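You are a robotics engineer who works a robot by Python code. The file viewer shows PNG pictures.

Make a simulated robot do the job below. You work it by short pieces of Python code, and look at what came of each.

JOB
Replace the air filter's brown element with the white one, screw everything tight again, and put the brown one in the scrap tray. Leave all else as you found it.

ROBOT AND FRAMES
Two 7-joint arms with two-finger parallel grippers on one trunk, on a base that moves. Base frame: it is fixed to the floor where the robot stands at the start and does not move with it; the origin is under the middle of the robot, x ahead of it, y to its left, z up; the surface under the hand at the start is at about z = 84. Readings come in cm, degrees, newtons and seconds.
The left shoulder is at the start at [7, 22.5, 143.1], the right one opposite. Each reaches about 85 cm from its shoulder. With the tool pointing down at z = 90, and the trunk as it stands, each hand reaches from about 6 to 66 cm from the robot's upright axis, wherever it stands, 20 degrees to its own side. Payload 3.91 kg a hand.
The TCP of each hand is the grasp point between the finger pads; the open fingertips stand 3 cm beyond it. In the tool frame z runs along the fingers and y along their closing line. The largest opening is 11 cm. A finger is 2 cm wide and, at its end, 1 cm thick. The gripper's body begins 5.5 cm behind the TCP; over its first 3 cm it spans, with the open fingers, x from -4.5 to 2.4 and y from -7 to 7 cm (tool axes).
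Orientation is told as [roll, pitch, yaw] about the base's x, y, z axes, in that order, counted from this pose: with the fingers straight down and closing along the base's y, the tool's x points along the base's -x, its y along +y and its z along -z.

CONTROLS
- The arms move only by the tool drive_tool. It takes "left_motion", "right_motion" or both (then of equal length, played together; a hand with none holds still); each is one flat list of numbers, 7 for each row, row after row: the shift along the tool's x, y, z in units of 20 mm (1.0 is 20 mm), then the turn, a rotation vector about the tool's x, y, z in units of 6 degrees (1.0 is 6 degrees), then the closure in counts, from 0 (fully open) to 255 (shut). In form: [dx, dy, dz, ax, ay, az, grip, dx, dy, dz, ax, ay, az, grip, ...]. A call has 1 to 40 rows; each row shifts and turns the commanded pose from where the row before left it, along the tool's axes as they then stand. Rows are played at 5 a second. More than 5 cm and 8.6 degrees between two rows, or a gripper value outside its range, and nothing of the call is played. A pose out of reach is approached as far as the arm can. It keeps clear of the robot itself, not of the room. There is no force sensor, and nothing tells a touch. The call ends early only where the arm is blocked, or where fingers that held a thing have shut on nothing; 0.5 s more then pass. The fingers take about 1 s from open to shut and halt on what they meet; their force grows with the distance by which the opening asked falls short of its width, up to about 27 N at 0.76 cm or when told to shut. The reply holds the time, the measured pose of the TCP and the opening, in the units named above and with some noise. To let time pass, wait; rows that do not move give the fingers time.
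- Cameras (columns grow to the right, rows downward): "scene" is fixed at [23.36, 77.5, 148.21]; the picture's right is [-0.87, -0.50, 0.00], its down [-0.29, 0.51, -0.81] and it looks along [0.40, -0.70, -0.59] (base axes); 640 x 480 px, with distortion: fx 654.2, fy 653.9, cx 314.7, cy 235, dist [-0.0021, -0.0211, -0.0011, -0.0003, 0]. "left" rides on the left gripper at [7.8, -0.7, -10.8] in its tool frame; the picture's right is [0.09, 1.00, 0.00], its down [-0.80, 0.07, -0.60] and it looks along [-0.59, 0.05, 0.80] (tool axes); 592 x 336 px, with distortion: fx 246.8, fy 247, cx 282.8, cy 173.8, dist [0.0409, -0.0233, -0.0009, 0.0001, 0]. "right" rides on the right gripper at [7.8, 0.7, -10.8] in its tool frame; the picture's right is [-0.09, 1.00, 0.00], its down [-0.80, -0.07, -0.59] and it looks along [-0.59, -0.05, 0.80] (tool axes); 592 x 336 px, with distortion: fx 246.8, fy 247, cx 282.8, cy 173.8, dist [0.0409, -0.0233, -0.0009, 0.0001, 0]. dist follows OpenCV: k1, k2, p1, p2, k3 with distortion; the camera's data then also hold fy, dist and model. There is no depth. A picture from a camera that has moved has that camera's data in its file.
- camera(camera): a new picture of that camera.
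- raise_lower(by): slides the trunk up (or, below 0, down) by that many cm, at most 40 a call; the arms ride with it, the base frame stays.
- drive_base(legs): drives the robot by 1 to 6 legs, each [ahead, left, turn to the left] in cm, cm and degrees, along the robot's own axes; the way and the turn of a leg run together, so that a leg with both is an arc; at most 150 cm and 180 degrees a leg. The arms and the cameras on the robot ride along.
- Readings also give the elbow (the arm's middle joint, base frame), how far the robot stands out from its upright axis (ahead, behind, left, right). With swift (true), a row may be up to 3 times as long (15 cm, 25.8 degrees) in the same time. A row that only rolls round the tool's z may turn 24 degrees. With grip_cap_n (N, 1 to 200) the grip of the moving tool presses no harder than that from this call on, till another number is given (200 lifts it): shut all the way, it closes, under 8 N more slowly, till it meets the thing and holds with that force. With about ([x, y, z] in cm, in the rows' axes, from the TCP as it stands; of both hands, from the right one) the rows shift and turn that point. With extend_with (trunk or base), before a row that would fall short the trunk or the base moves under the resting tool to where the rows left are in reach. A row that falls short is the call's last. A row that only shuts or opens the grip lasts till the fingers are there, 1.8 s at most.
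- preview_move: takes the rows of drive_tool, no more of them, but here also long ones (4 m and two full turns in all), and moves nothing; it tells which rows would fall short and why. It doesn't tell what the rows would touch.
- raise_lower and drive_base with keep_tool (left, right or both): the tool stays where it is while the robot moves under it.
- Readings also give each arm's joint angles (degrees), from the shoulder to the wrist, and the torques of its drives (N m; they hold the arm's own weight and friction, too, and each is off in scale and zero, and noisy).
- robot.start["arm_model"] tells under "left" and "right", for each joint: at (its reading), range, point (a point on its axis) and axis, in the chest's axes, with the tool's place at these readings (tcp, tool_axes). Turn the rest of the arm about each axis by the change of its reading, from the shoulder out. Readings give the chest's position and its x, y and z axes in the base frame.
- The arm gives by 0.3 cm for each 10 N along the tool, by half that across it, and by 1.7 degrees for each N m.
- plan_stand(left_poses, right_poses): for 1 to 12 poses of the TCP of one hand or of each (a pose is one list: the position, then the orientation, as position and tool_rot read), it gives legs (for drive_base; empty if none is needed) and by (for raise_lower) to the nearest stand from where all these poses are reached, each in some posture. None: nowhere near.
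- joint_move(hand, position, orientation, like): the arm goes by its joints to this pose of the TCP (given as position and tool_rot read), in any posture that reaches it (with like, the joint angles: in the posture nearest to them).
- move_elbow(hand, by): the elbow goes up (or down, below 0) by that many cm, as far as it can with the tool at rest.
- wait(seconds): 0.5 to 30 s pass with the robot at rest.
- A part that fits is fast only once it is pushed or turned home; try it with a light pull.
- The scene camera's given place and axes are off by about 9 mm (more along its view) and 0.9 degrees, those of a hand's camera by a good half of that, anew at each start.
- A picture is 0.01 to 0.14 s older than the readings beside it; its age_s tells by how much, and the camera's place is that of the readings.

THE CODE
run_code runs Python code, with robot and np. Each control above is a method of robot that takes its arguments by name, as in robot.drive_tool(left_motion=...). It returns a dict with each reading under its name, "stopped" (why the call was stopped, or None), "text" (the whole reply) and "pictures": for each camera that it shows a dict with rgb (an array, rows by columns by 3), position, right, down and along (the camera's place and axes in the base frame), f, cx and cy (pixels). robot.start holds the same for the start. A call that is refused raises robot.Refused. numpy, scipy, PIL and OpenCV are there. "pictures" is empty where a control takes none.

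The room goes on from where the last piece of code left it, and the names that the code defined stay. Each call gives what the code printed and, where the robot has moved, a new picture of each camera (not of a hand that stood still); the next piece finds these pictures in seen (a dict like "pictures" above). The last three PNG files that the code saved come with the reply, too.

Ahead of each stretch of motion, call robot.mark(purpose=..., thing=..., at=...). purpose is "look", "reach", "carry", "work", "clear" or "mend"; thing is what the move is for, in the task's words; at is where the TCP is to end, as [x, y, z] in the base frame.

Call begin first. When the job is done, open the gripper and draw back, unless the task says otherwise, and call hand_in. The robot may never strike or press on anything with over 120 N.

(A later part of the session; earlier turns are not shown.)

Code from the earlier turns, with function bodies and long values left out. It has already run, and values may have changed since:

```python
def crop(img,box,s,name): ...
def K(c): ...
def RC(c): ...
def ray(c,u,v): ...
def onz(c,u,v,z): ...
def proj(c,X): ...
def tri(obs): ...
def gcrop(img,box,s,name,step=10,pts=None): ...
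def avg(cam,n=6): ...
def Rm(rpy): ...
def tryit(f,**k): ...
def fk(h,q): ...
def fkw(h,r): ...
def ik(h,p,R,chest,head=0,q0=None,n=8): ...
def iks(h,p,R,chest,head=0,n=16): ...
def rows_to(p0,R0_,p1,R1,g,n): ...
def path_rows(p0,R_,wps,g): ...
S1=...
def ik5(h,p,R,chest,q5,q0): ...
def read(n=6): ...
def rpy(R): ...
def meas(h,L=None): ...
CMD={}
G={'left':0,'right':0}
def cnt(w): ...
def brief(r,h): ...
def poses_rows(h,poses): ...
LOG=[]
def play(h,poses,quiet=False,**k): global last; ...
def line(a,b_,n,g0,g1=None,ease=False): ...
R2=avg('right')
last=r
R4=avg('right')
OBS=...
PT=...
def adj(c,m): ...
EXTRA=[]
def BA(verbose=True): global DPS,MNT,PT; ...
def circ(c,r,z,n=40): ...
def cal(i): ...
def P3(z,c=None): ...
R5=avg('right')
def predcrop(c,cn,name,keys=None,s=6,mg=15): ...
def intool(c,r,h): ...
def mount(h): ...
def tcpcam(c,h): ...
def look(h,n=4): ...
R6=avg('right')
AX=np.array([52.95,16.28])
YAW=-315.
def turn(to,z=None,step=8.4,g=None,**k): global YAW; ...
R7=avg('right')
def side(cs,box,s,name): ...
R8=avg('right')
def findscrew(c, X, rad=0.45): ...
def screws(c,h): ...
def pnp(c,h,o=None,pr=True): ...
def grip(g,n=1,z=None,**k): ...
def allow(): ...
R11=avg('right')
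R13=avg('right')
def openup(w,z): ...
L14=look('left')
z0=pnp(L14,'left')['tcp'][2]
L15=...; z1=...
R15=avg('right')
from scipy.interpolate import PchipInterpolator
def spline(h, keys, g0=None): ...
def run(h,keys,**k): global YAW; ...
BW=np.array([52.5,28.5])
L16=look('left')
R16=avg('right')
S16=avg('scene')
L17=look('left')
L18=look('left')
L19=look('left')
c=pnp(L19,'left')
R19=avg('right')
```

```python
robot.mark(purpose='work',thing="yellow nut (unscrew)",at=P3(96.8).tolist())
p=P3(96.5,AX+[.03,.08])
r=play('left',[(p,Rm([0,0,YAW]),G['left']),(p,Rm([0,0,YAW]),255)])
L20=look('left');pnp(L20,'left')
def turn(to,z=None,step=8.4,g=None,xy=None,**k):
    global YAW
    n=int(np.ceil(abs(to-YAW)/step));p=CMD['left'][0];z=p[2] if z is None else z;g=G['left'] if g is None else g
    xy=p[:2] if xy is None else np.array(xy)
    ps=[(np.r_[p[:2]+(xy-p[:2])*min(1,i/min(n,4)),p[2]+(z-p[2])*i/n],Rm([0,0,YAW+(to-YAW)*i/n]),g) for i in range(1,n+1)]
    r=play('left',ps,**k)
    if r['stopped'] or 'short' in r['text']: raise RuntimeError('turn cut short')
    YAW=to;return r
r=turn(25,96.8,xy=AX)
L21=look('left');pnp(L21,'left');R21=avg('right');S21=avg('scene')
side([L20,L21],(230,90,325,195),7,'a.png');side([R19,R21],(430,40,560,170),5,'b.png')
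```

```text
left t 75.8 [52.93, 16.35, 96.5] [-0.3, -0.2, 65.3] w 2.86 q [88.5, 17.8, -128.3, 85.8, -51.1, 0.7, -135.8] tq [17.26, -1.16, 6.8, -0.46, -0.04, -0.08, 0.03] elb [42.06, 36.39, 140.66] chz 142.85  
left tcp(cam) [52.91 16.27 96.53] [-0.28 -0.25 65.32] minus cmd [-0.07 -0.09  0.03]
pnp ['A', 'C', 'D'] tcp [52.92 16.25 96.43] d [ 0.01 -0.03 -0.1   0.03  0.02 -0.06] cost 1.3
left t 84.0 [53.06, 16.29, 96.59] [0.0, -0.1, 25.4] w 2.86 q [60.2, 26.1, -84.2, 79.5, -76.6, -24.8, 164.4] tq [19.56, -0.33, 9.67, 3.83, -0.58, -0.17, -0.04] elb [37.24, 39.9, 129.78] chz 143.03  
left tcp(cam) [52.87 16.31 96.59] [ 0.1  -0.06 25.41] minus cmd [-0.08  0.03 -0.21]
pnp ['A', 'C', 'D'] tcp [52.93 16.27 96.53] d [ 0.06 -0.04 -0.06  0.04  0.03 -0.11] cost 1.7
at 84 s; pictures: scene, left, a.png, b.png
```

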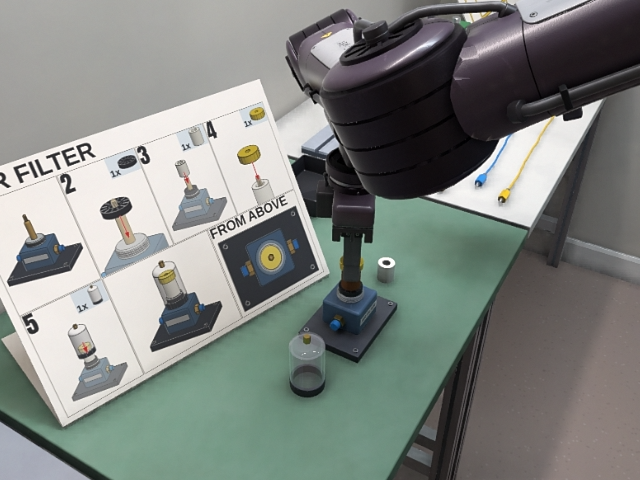

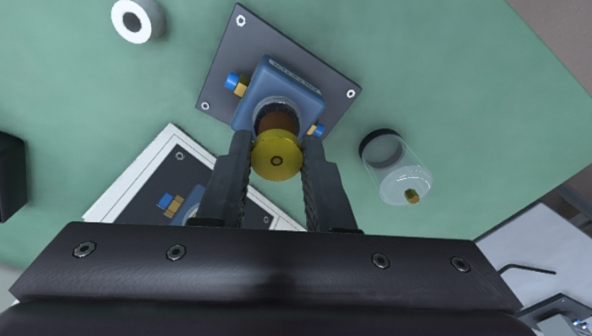

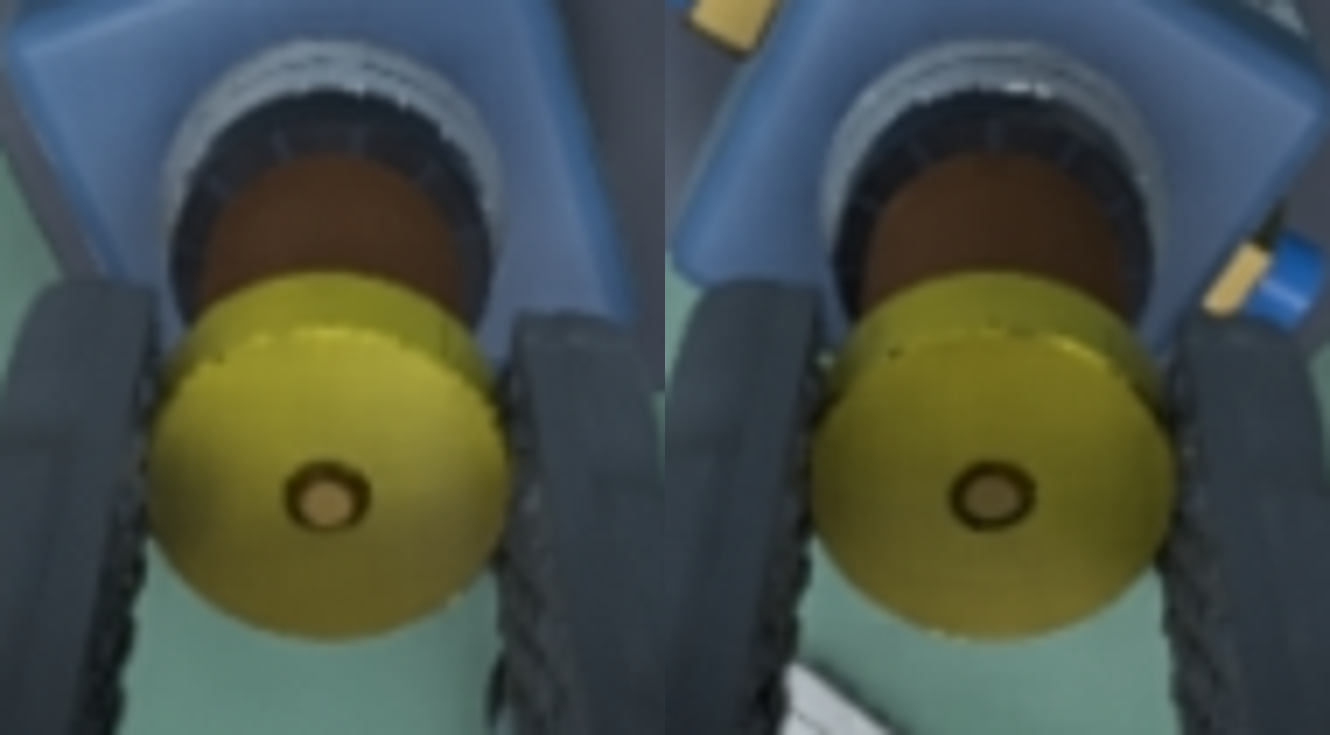

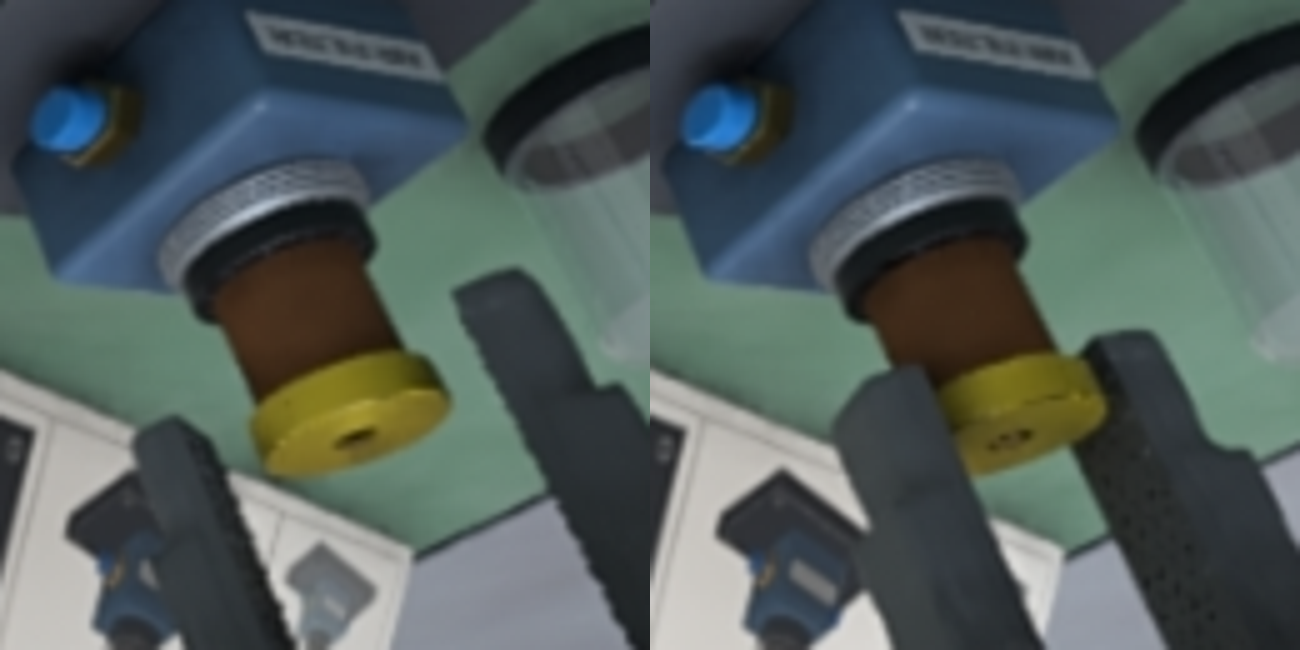

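```python
def stroke(to,z,fast=20):
    global YAW
    p=CMD['left'][0].copy();s=np.sign(to-YAW);tot=abs(to-YAW);mid=tot-8-14-14-24;n=int(np.ceil(mid/fast))
    st_=[8,14]+[mid/n]*n+[14,8,8,8];y=YAW;ps=[]
    for i,d in enumerate(st_):
        y+=s*d;k=max(0,i-(len(st_)-4))/3
        ps.append((np.r_[p[:2],p[2]+(z-p[2])*k],Rm([0,0,y]),G['left']))
    r=play('left',ps)
    if r['stopped'] or 'short' in r['text']: raise RuntimeError('stroke cut short')
    YAW=to;return r
NT=320;zn=96.58;free=False
for i in range(3):
    openup(4.1,zn);turn(-295,step=23,quiet=True);grip(255,quiet=True)
    La=avg('left',4);z0=pnp(La,'left')['tcp'][2]
    stroke(25,zn+.36);NT+=320
    Lb=look('left');z1=pnp(Lb,'left')['tcp'][2];print('== total',NT,'rise',round(z1-z0,2))
    if z1-z0>.22: free=True;break
    zn+=.09
R22=avg('right');S22=avg('scene')
side([La,Lb],(230,90,325,195),7,'a.png');side([R19,R22],(430,40,560,170),5,'b.png')
```

```text
pnp ['A', 'C', 'D'] tcp [52.93 16.26 96.63] d [ 0.03  0.05 -0.06  0.02  0.01 -0.1 ] cost 1.3
left t 93.4 [53.01, 16.41, 96.73] [0.2, -0.1, 25.6] w 2.85 q [58.2, 25.9, -81.0, 79.1, -78.3, -26.9, 163.9] tq [16.72, -0.55, 7.05, 4.41, -1.08, 0.38, -0.01] elb [36.97, 39.94, 128.7] chz 143.09  
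left tcp(cam) [52.91 16.27 96.71] [ 0.3  -0.14 25.8 ] minus cmd [-0.04 -0.01 -0.23]
pnp ['A', 'C', 'D'] tcp [52.95 16.25 96.72] d [ 0.04 -0.01  0.01  0.03  0.02 -0.14] cost 2.1
== total 640 rise 0.09
pnp ['A', 'C', 'D'] tcp [52.94 16.25 96.65] d [ 0.09 -0.03  0.03  0.03  0.02 -0.13] cost 1.9
left t 102.7 [52.86, 16.41, 96.74] [0.1, 0.0, 25.4] w 2.86 q [59.2, 26.1, -82.6, 79.4, -77.4, -25.8, 163.9] tq [18.19, -0.15, 8.8, 4.04, -0.81, -0.08, 0.02] elb [36.9, 39.96, 129.3] chz 143.14  
left tcp(cam) [52.87 16.28 96.79] [ 0.01 -0.06 25.35] minus cmd [-0.08 -0.   -0.24]
pnp ['A', 'C', 'D'] tcp [52.92 16.28 96.74] d [ 0.05  0.   -0.05  0.06  0.04 -0.14] cost 3.7
== total 960 rise 0.09
pnp ['A', 'C', 'D'] tcp [52.93 16.2  96.84] d [ 0.08 -0.04 -0.1   0.01  0.02 -0.13] cost 2.1
left t 111.8 [52.87, 16.26, 96.91] [0.2, 0.0, 25.4] w 2.89 q [58.6, 26.2, -81.0, 79.6, -78.5, -26.5, 163.9] tq [17.98, 0.68, 8.34, 3.07, -0.54, -0.35, -0.02] elb [36.88, 39.99, 128.92] chz 142.97  
left tcp(cam) [52.88 16.19 97.  ] [ 0.05  0.01 25.39] minus cmd [-0.07 -0.09 -0.12]
pnp ['A', 'C', 'D'] tcp [52.89 16.25 96.95] d [ 0.    0.06 -0.05  0.03  0.02 -0.09] cost 0.9
== total 1280 rise 0.1
at 112 s; pictures: scene, left, a.png, b.png
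```

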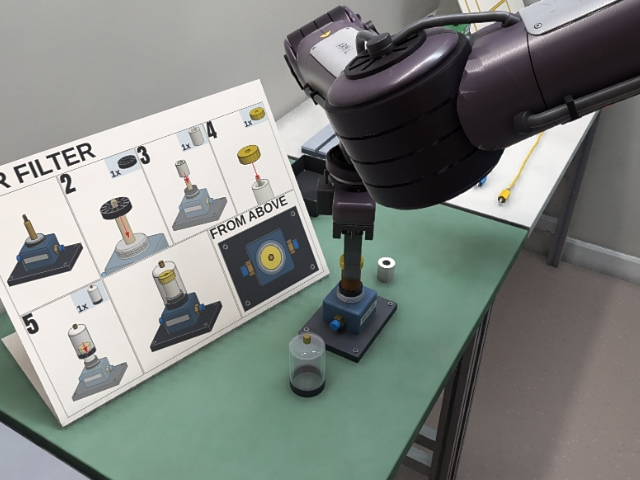

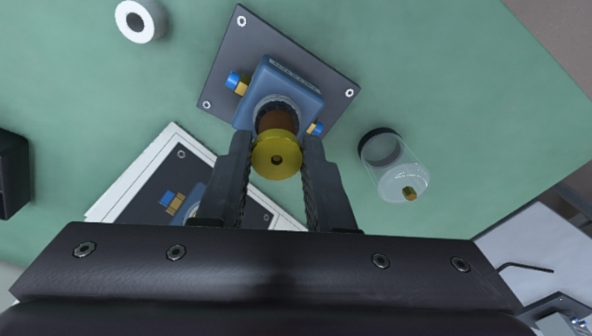

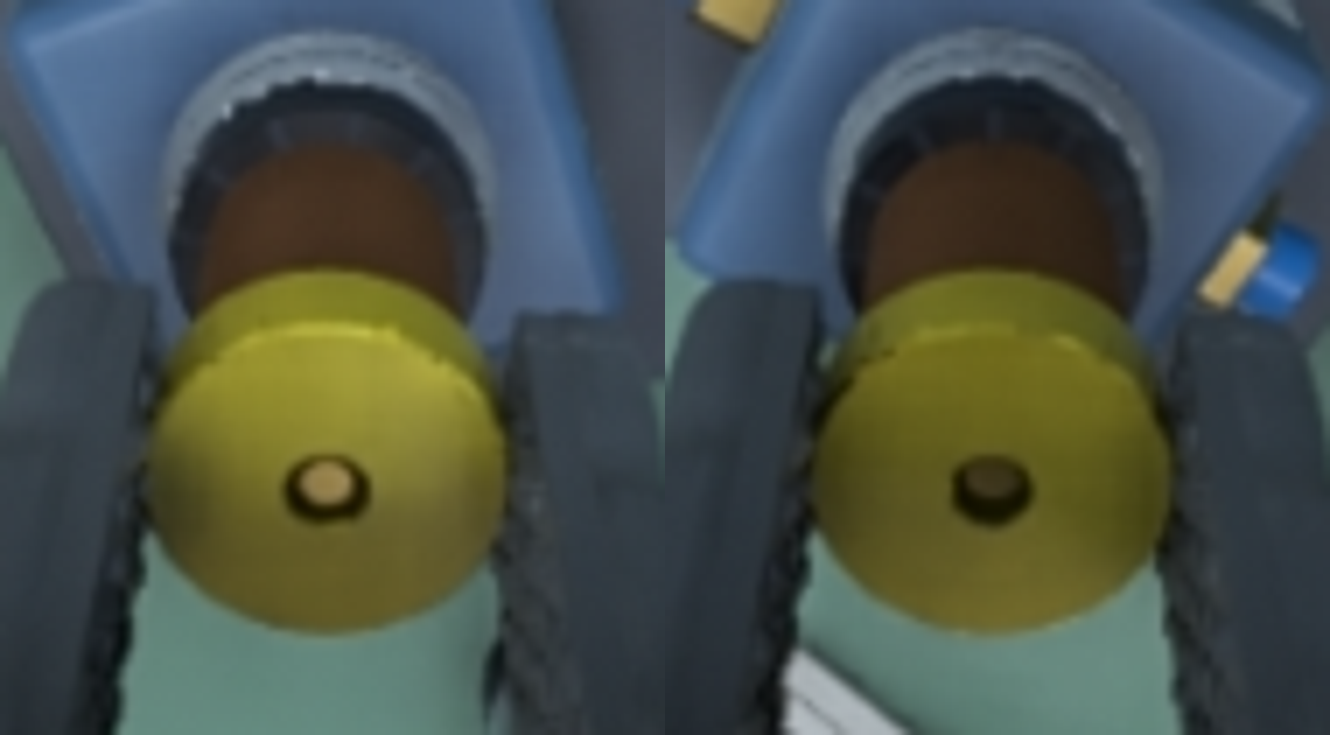

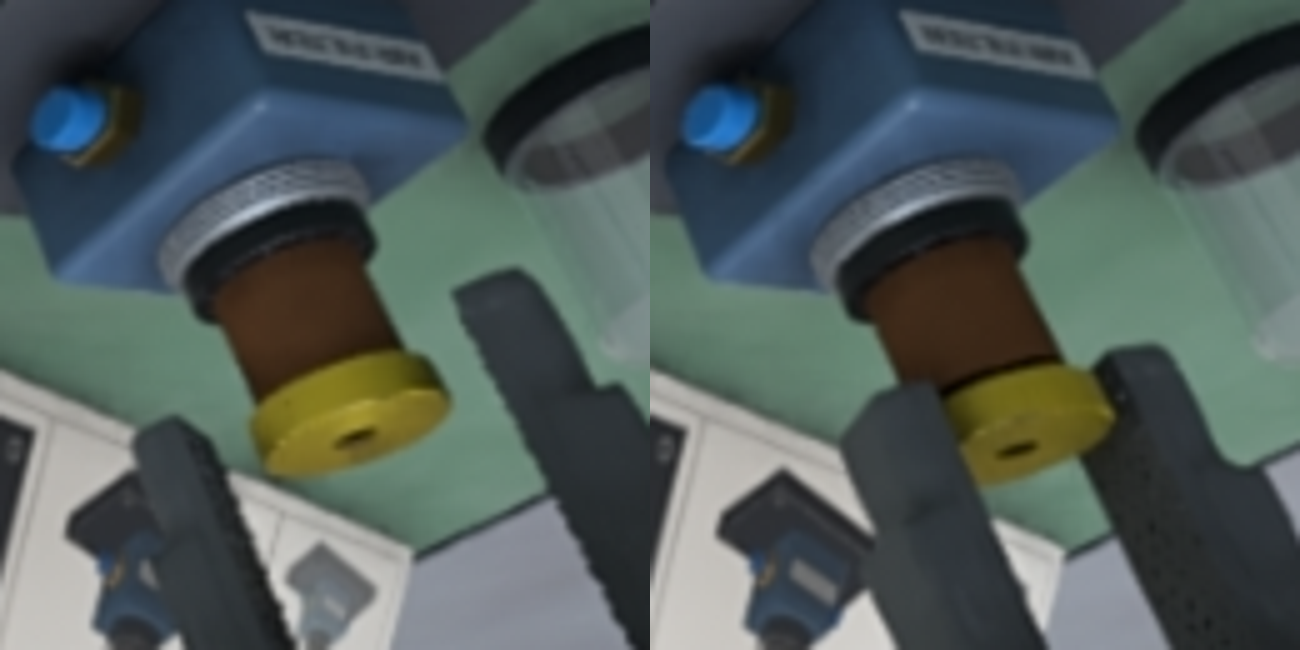

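```python
for i in range(4):
    openup(4.1,zn);turn(-295,step=23,quiet=True);grip(255,quiet=True)
    La=avg('left',4);z0=pnp(La,'left')['tcp'][2]
    stroke(25,zn+.4);NT+=320
    Lb=look('left');z1=pnp(Lb,'left')['tcp'][2];print('== total',NT,'rise',round(z1-z0,2))
    if z1-z0>.19: free=True;break
    zn+=.09
R22=avg('right');S22=avg('scene')
side([La,Lb],(230,90,325,195),7,'a.png');side([R19,R22],(430,40,560,170),5,'b.png')
```

```text
pnp ['A', 'C', 'D'] tcp [52.95 16.31 96.87] d [ 0.04  0.02 -0.03  0.05  0.03 -0.06] cost 1.7
left t 121.0 [52.81, 16.32, 97.42] [-0.1, -0.3, 25.4] w 2.87 q [59.8, 26.5, -82.5, 80.4, -78.0, -25.6, 164.7] tq [16.62, -0.2, 7.45, 3.18, -0.28, 0.02, -0.04] elb [37.06, 40.02, 129.66] chz 143.09  
left tcp(cam) [52.94 16.35 97.32] [-0.12 -0.32 25.48] minus cmd [-0.01  0.07  0.07]
pnp ['A', 'C', 'D'] tcp [52.91 16.33 97.33] d [-0.03 -0.02  0.01  0.02  0.01 -0.11] cost 1.2
== total 1600 rise 0.46
at 121 s; pictures: scene, left, a.png, b.png
```

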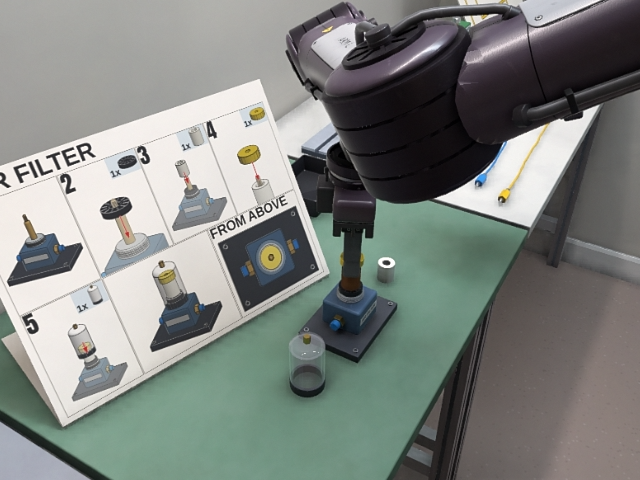

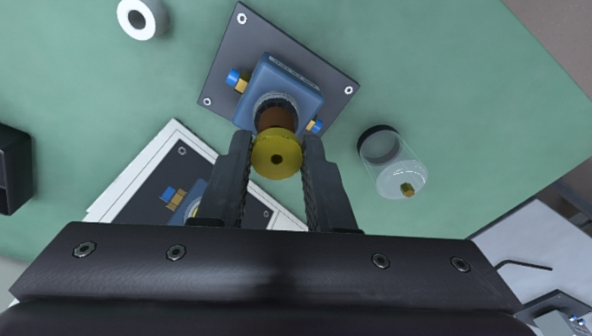

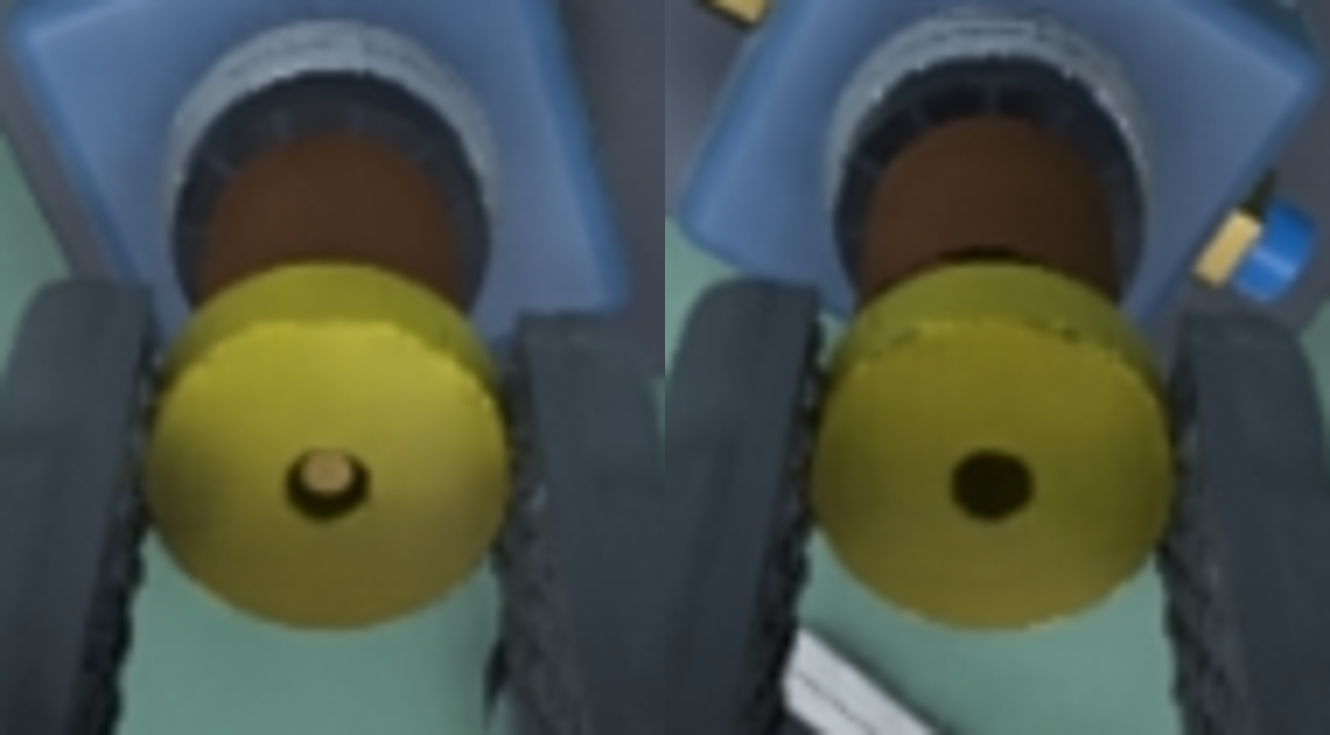

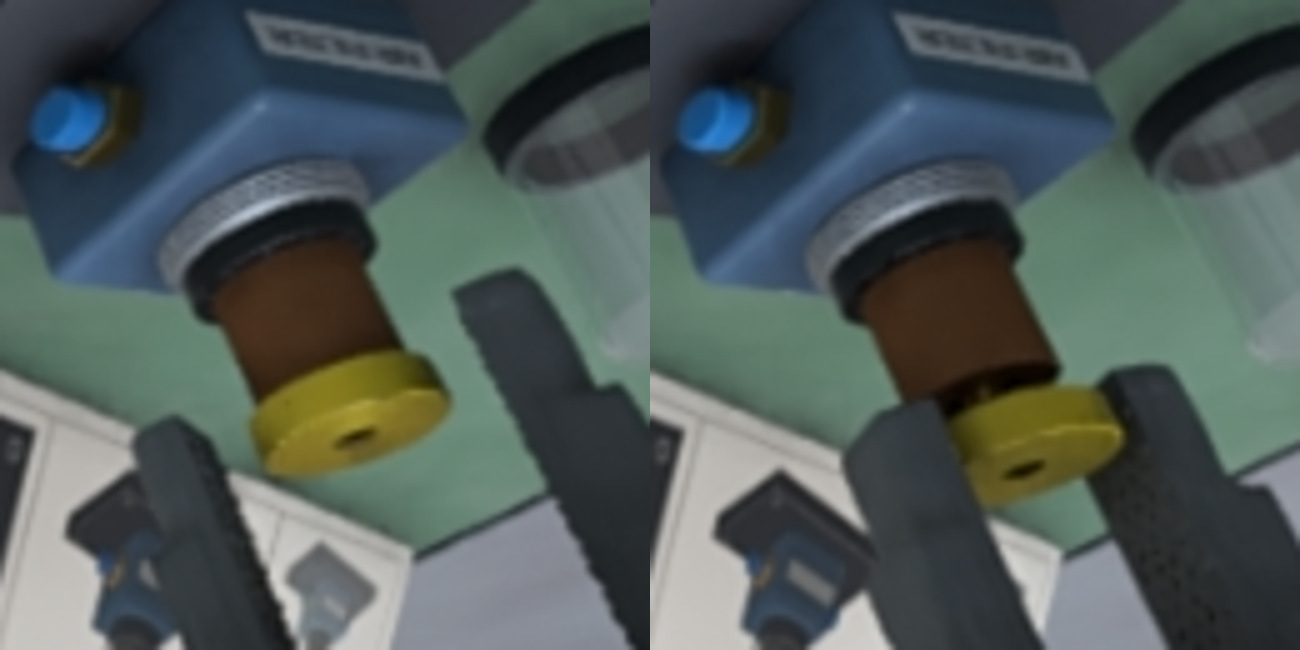

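```python
NUT_REF=Lb
pr=np.mean([tcpcam(c,'right')[0] for c in (R4,R5,R6,R7,R8,R11,R13,R15,R16,R19,R21,R22)],0);print(pr,CMD['right'][0],rpy(CMD['right'][1]))
CMD['right']=(pr,CMD['right'][1])
def run2(kl,kr,**k):
    global last,YAW
    A={};E={}
    for h,ks in (('left',kl),('right',kr)):
        ps=spline(h,ks);A[h+'_motion'],e=poses_rows(h,ps);E[h]=(e,ps[-1][2])
    pv=robot.preview_move(**A)['text']
    if 'every row' not in pv: raise RuntimeError(pv)
    r=robot.drive_tool(**A,**k);last=r;LOG.append(r)
    for h in E: CMD[h],G[h]=E[h];brief(r,h)
    YAW=kl[-1][2][2]
    if r['stopped'] or 'short' in r['text']: print(r['text']);raise RuntimeError('stopped')
    return r
RY=28;RO=[0,-30,RY]
def dirv(y): return np.array([np.cos(np.radians(y)),np.sin(np.radians(y)),0])
GB=P3(94.75)-0.8*dirv(RY)
PRE=GB-3.0*dirv(RY)+[0,0,4.2]
PARK=np.array([59,34,102.])
robot.mark(purpose='reach',thing='brown element',at=GB.tolist())
p0=CMD['right'][0]
r=run2([(2,P3(98.6),[0,0,25],255),(4,P3(100.5,AX+[.7,2.5]),[0,0,23],255),(10,PARK,[0,0,10],255),(14,PARK,[0,0,10],255)],
       [(4,p0,rpy(CMD['right'][1]),cnt(6)),(9,(p0+PRE)/2+[0,1,0],[0,-30,20],cnt(5.6)),(13,PRE+[-.3,-1,.6],RO,cnt(5)),(14,PRE,RO,cnt(5))])
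R23=look('right');L23=look('left');S23=avg('scene')
predcrop(R23,'right','a.png',keys=list('ABCDNE'),mg=30);predcrop(L23,'left','b.png',keys=list('ABCDN'))
```

```text
[ 47.94  -7.38 102.99] [ 47.92  -7.12 102.96] [ -0.1 -30.1  15. ]
left t 125.0 [58.68, 34.12, 102.04] [0.2, -0.1, 10.5] w 2.87 q [72.3, 44.6, -89.7, 76.2, -74.9, -9.6, 130.8] tq [16.63, 1.19, 7.87, 0.97, -0.04, -0.02, -0.05] elb [34.52, 48.07, 136.39] chz 143.2  
right t 125.0 [49.57, 14.68, 98.87] [0.2, -30.0, 27.8] w 5.07 q [9.6, 7.5, -54.4, 96.2, 4.7, -68.6, 24.0] tq [7.99, -5.3, 2.17, 8.91, 0.28, 0.45, -0.04] elb [19.44, -19.1, 113.73] chz 143.2  
right tcp(cam) [49.44 14.69 98.9 ] [  0.28 -30.05  27.69] minus cmd [-0.16  0.19 -0.05]
left tcp(cam) [ 58.74  34.06 101.93] [ 0.15 -0.08 10.51] minus cmd [-0.26  0.06 -0.07]
a.png box [167   3] s 6 {'A': [350.5, 33.3], 'B': [307.1, 91.6], 'D': [209.2, 62.5], 'N': [281.9, 143.2], 'E': [197.9, 107.0]}
b.png box [132   5] s 6 {'B': [147.9, 20.3]}
at 125 s; pictures: scene, right, left, a.png, b.png
```

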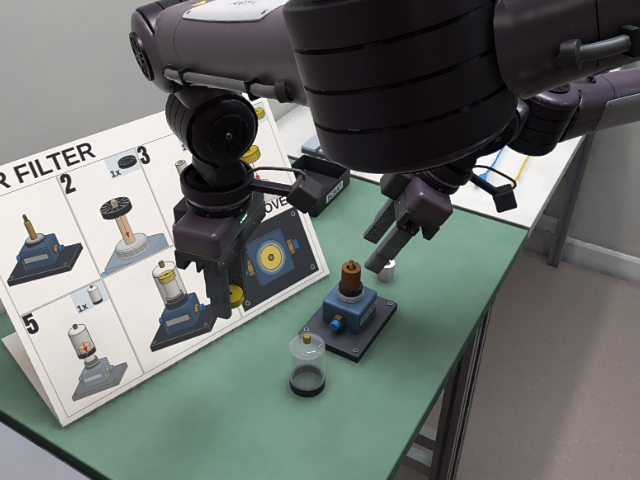

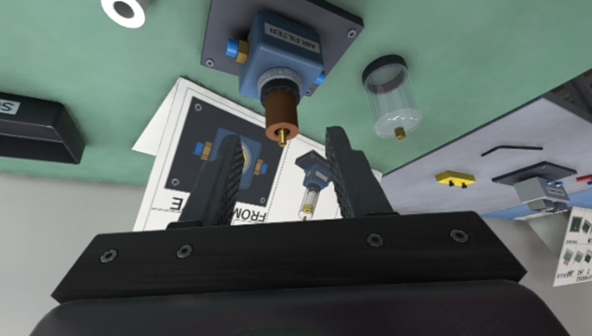

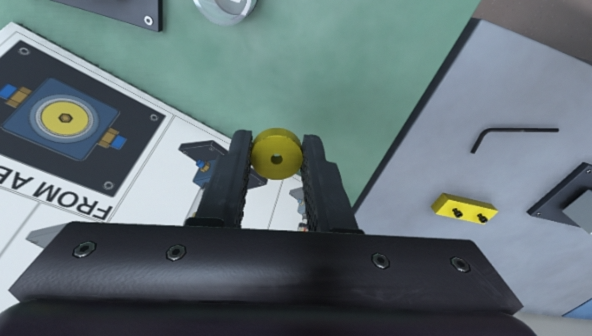

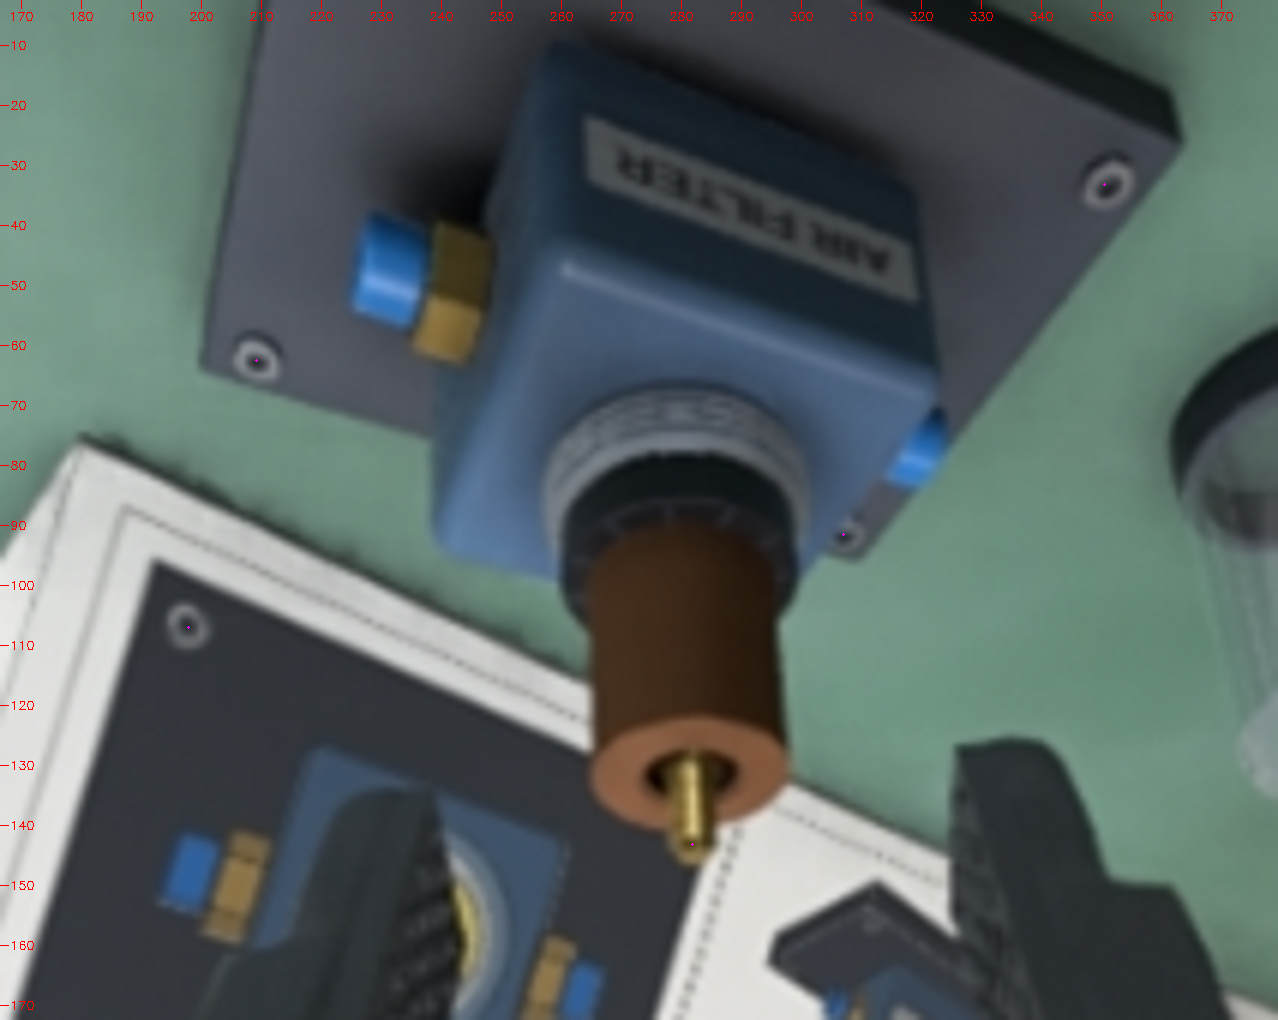

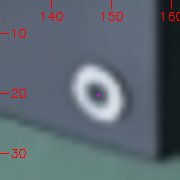

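```python
OBS.append(('right',R23,dict(A=(351.1,33.2),D=(209.3,62.3),B=(307.3,91.6),E=(197.7,106.8))))
FT=[('right',5.07,(238.7,134.5),(325.7,126.5)),('left',8.0,(206.8,127),(345.8,136.8))]
MT={h:mount(h) for h in ('left','right')}
def ft(m,p):
    res=[]
    for h,w,a,b_ in FT:
        uv=proj(adj(MT[h],m[h]),[[1,-w/2,2.9],[1,w/2,2.9]]);d=uv-np.array([a,b_])
        res+=[d[:,0].mean()/.4,(d[0,1]-d[1,1])/.6]
    return res
print(ft(MNT,PT));EXTRA.append(ft);BA(False)
c=pnp(R23,'right')
CMD['right']=(CMD['right'][0]+np.array([-.1,.16,-.05]),CMD['right'][1])
r=run('right',[(2,(PRE+GB)/2+.3*dirv(RY),RO,cnt(4.6)),(4,GB+[0,0,.4],RO,cnt(4.2)),(5,GB,RO,cnt(4.2))])
R24=look('right');c=pnp(R24,'right');S24=avg('scene')
gcrop(R24['rgb'],(215,80,345,215),7,'a.png',pts=proj(c,np.vstack([circ(AX,1.3,93.93),circ(AX,1.3,90.93),circ(AX,.3,94.93,12)])));gcrop(S24['rgb'],(310,220,420,320),9,'b.png')
```

```text
[np.float64(1.9983522816295718), np.float64(-2.1672172631850612), np.float64(0.2688642846466749), np.float64(-0.23520422968777174)]
cost 51.276375301858494 dof 102
left [ 0.24 -0.24  0.66  0.17  0.53  0.53] [0.03 0.1  0.11 0.1  0.09 0.11]
right [-0.11  0.    0.25 -0.04  0.26  0.05] [0.04 0.15 0.1  0.14 0.13 0.11]
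scene [ 0.44 -0.26  2.48  0.15 -0.21 -0.14] [0.29 0.3  0.3  0.19 0.19 0.18]
A [49.31 21.54 85.34] [0.04 0.04 0.14]
B [56.69 21.45 85.34] [0.04 0.04 0.14]
C [49.18 11.14 85.34] [0.04 0.04 0.14]
D [56.57 11.05 85.34] [0.04 0.04 0.14]
N [52.94 16.3  94.93] [0.04 0.03 0.14]
T [52.94 16.29 97.43] [0.04 0.03 0.14]
W [52.78  5.   86.93] [0.05 0.04 0.14]
E [62.01 10.71 86.39] [0.06 0.05 0.15]
pnp ['A', 'D'] tcp [49.48 14.63 98.81] d [ 0.04 -0.05 -0.09 -0.02 -0.01  0.03] cost 0.3
max step 1.46 0.0
right t 126.3 [52.31, 16.05, 94.79] [0.1, -30.2, 27.9] w 4.19 q [12.3, 3.0, -53.2, 83.7, 3.7, -61.1, 23.6] tq [8.86, -5.83, 2.0, 9.2, 0.38, 0.52, -0.04] elb [20.47, -16.22, 114.11] chz 143.2  
right tcp(cam) [52.31 15.9  94.96] [  0.18 -30.26  27.78] minus cmd [ 0.06 -0.    0.21]
pnp ['A', 'D'] tcp [52.22 15.94 94.74] d [-0.09  0.04 -0.22  0.    0.01 -0.  ] cost 0.6
at 126 s; pictures: scene, right, a.png, b.png
```

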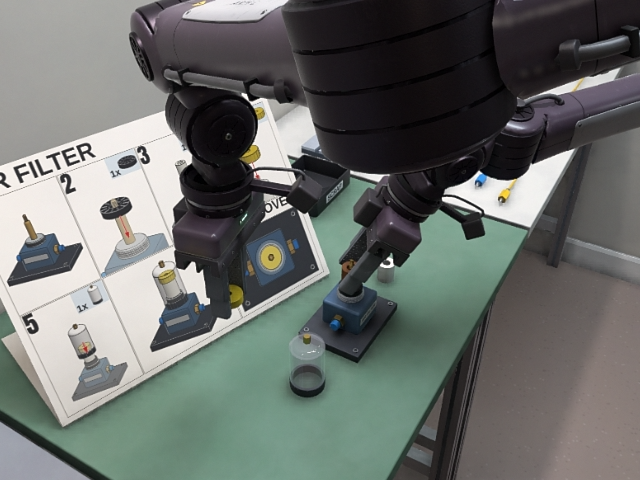

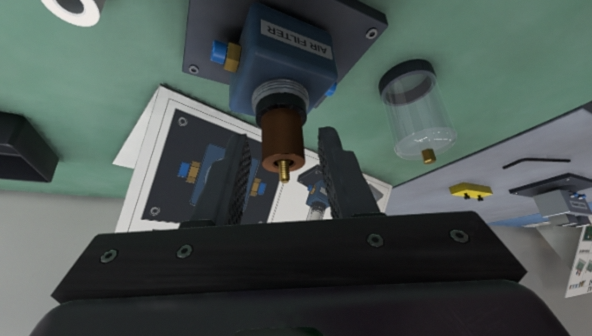

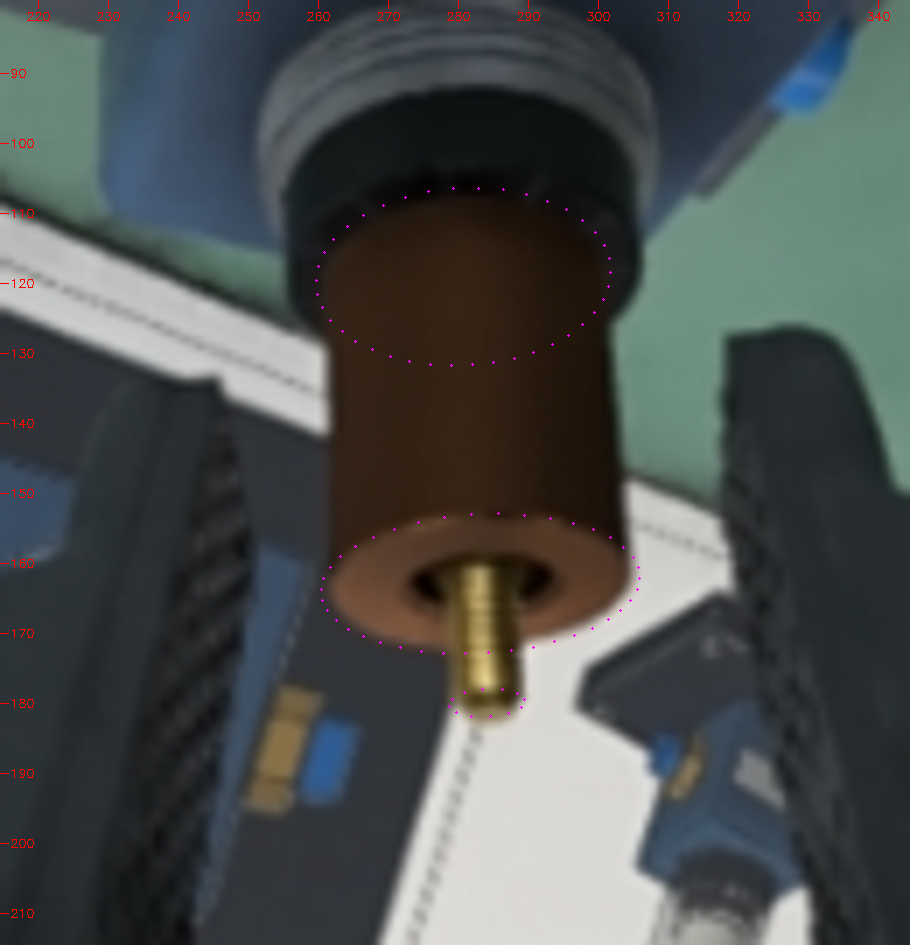

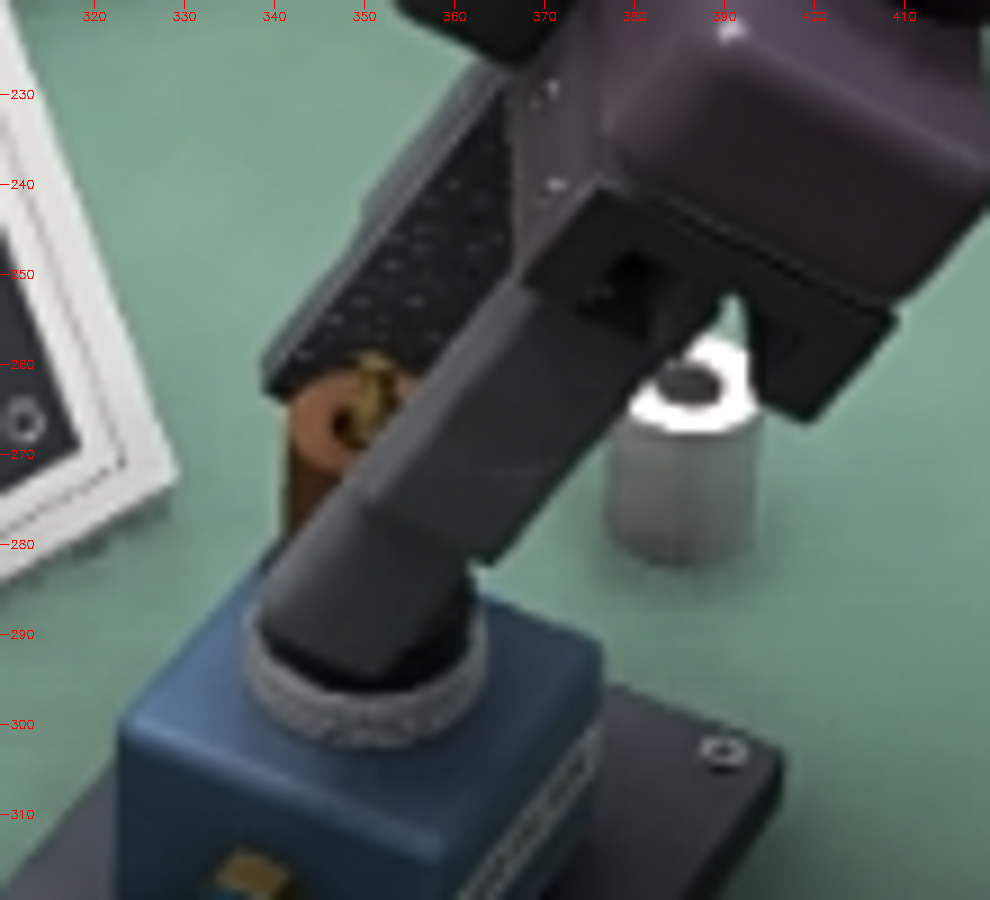

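```python
gcrop(R4['rgb'],(185,105,295,175),10,'a.png');gcrop(S1['rgb'],(280,145,360,225),11,'b.png');gcrop(R2['rgb'],(215,130,315,190),10,'c.png')
```

```text
at 126 s; pictures: a.png, b.png, c.png
```

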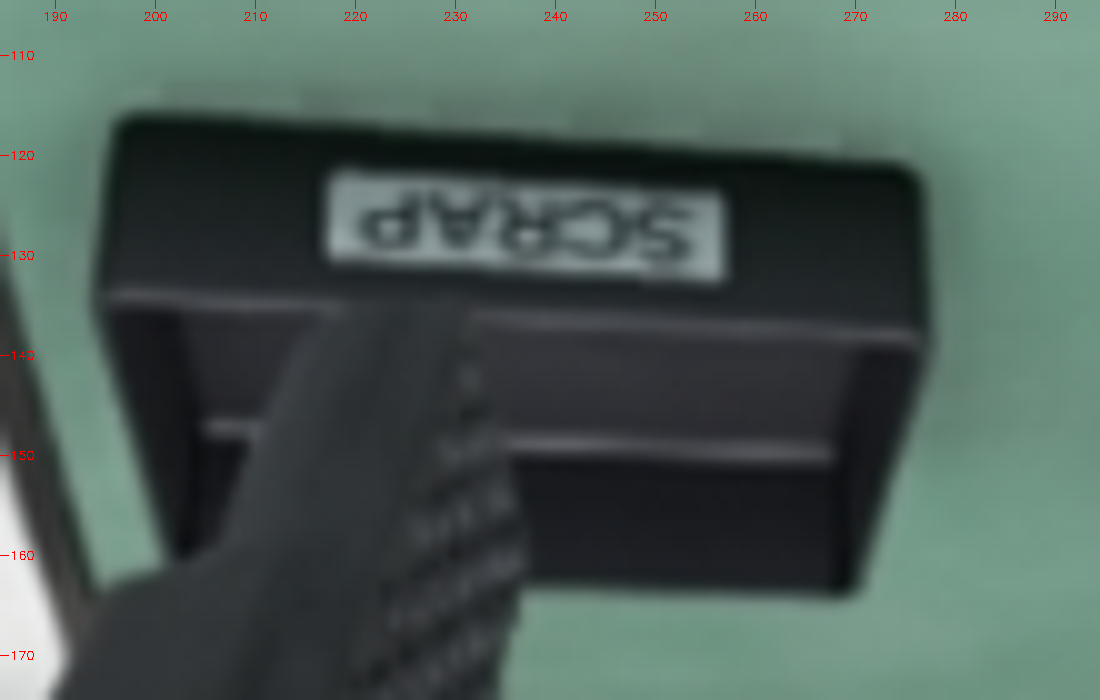

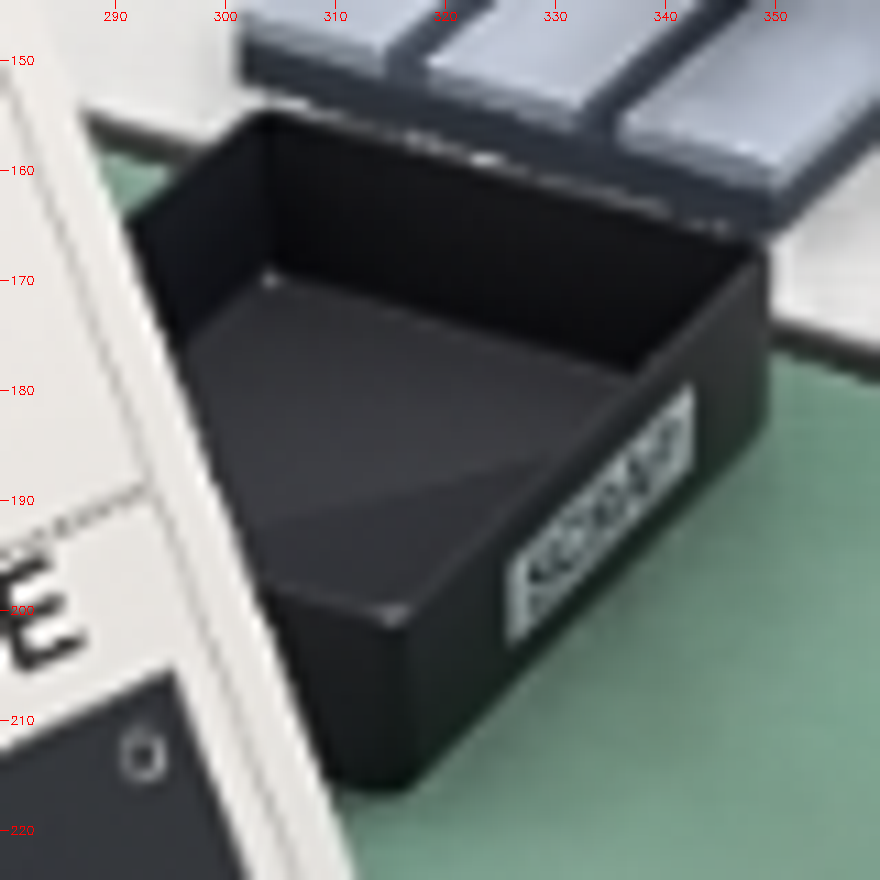

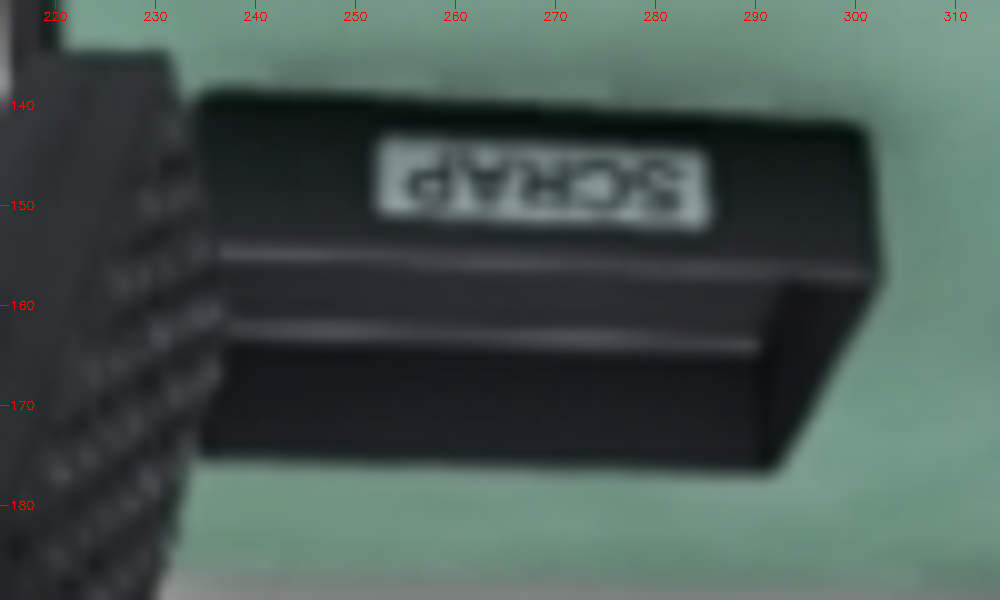

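```python
cr,cs=cal(5),cal(6)
print('near left top',tri([(cr,277,138.5),(cs,315.3,200.5)]))
print('near right top',tri([(cr,194.5,134),(cs,349,167)]))
print('far right top',tri([(cr,202,162),(cs,303.5,154.5)]))
print('far right floor',tri([(cr,205,147.3),(cs,304,170)]))
print('foot',tri([(cr,276,121.3),(cs,315.5,216.5)]))
print('board rear foot',onz(cr,300,150,83.95),'front',onz(cr,373,89,83.95))
TR=np.array([74.6,-8.8]);TO=[0,-30,0]
GT=P3(88.15,TR)-0.8*dirv(0)
keys=[(2,GB+[0,0,1.5],RO,255),(5,GB+[0,0,5.2],RO,255),(7,GB+[0.3,-3,6.3],[0,-30,24],255),(12,[60,-4,99],[0,-30,10],255),(17,GT+[-1.5,0,7],[0,-30,1],255),(20,GT+[0,0,2],TO,255),(22,GT+[0,0,0],TO,255)]
ps=spline('right',keys,255);rows=poses_rows('right',ps)[0];print(robot.preview_move(right_motion=rows)['text'])
print(np.array([p[0] for p in ps]))
```

```text
near left top (array([69.65, -3.44, 87.44]), [0.013797460732039685, 0.013797460732050697])
near right top (array([ 69.93, -15.99,  87.43]), [0.023604880191971683, 0.02360488019196899])
far right top (array([ 79.38, -15.86,  87.43]), [0.0076624252712619466, 0.007662425271283171])
far right floor (array([ 79.11, -15.52,  84.41]), [0.04585411740427746, 0.04585411740425926])
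foot (array([69.64, -3.49, 84.18]), [0.024091262062089697, 0.024091262062100185])
board rear foot [79.04  3.07 83.95] front [60.7   8.96 83.95]
every row is in reach
[[ 52.24  15.9   95.41]
 [ 52.24  15.9   96.25]
 [ 52.24  15.9   97.45]
 [ 52.24  15.9   98.87]
 [ 52.24  15.9   99.95]
 [ 52.33  14.9  100.69]
 [ 52.54  12.9  101.05]
 [ 53.18  10.13 100.92]
 [ 54.45   6.25 100.59]
 [ 56.16   2.08 100.11]
 [ 58.08  -1.6   99.56]
 [ 60.    -4.    99.  ]
 [ 62.34  -5.46  98.43]
 [ 65.29  -6.77  97.78]
 [ 68.29  -7.83  97.03]
 [ 70.81  -8.54  96.16]
 [ 72.3   -8.8   95.15]
 [ 73.04  -8.8   93.64]
 [ 73.59  -8.8   91.75]
 [ 73.8   -8.8   90.15]
 [ 73.8   -8.8   89.03]
 [ 73.8   -8.8   88.15]]
at 126 s; pictures: scene
```

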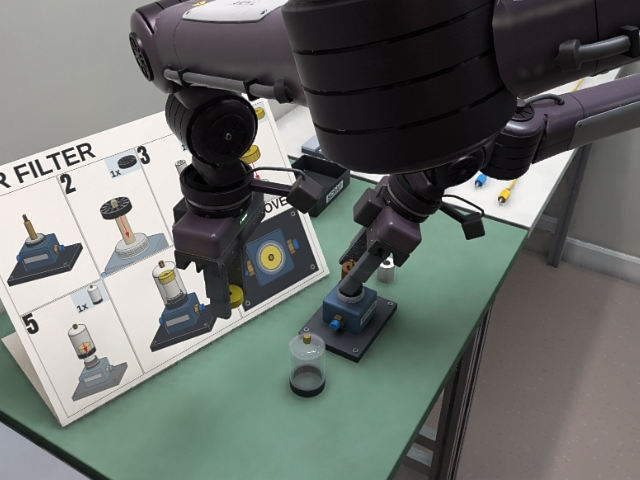

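```python
r=play('right',[(CMD['right'][0],CMD['right'][1],255)],grip_cap_n=14)
R25=look('right');pnp(R25,'right')
assert 2.0<r['right_grip_width']<2.8
TR=np.array([74.5,-9.3]);GT=P3(88.1,TR)-0.8*dirv(0)
robot.mark(purpose='carry',thing='brown element to the scrap tray',at=GT.tolist())
keys=[(2,GB+[0,0,1.2],RO,255),(6,GB+[0,0,5.2],RO,255),(8,GB+[0.3,-3,6.3],[0,-30,24],255),(13,[60,-4,99],[0,-30,10],255),(18,GT+[-1.5,0,7],[0,-30,1],255),(21,GT+[0,0,1.8],TO,255),(23,GT+[0,0,.35],TO,255),(24,GT,TO,255)]
r=run('right',keys)
R26=look('right');S26=avg('scene')
side([R25,R26],(215,70,345,205),5,'a.png');gcrop(S26['rgb'],(280,140,410,320),6,'b.png')
```

```text
right t 127.7 [52.24, 15.83, 94.83] [0.2, -29.9, 28.0] w 2.38 q [12.3, 2.8, -52.9, 83.6, 3.5, -61.6, 23.5] tq [8.95, -5.79, 1.85, 9.19, 0.38, 0.44, -0.06] elb [20.79, -16.22, 113.65] chz 143.2  
right tcp(cam) [52.41 16.09 94.87] [  0.24 -29.93  27.79] minus cmd [0.17 0.19 0.12]
pnp ['A', 'D'] tcp [52.25 15.91 94.8 ] d [-0.16 -0.18 -0.06 -0.03 -0.01  0.03] cost 0.8
max step 4.51 3.07
right t 132.8 [73.95, -9.38, 88.37] [-0.1, -30.1, 0.2] w 2.38 q [34.4, -0.2, -18.0, 36.0, -1.5, -39.9, 18.8] tq [15.0, -1.91, 0.73, 6.39, 0.17, 0.21, -0.06] elb [31.53, -15.59, 119.73] chz 143.13  
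right tcp(cam) [73.97 -9.42 88.29] [ -0.09 -30.13   0.11] minus cmd [ 0.27 -0.12  0.19]
at 133 s; pictures: scene, right, a.png, b.png
```

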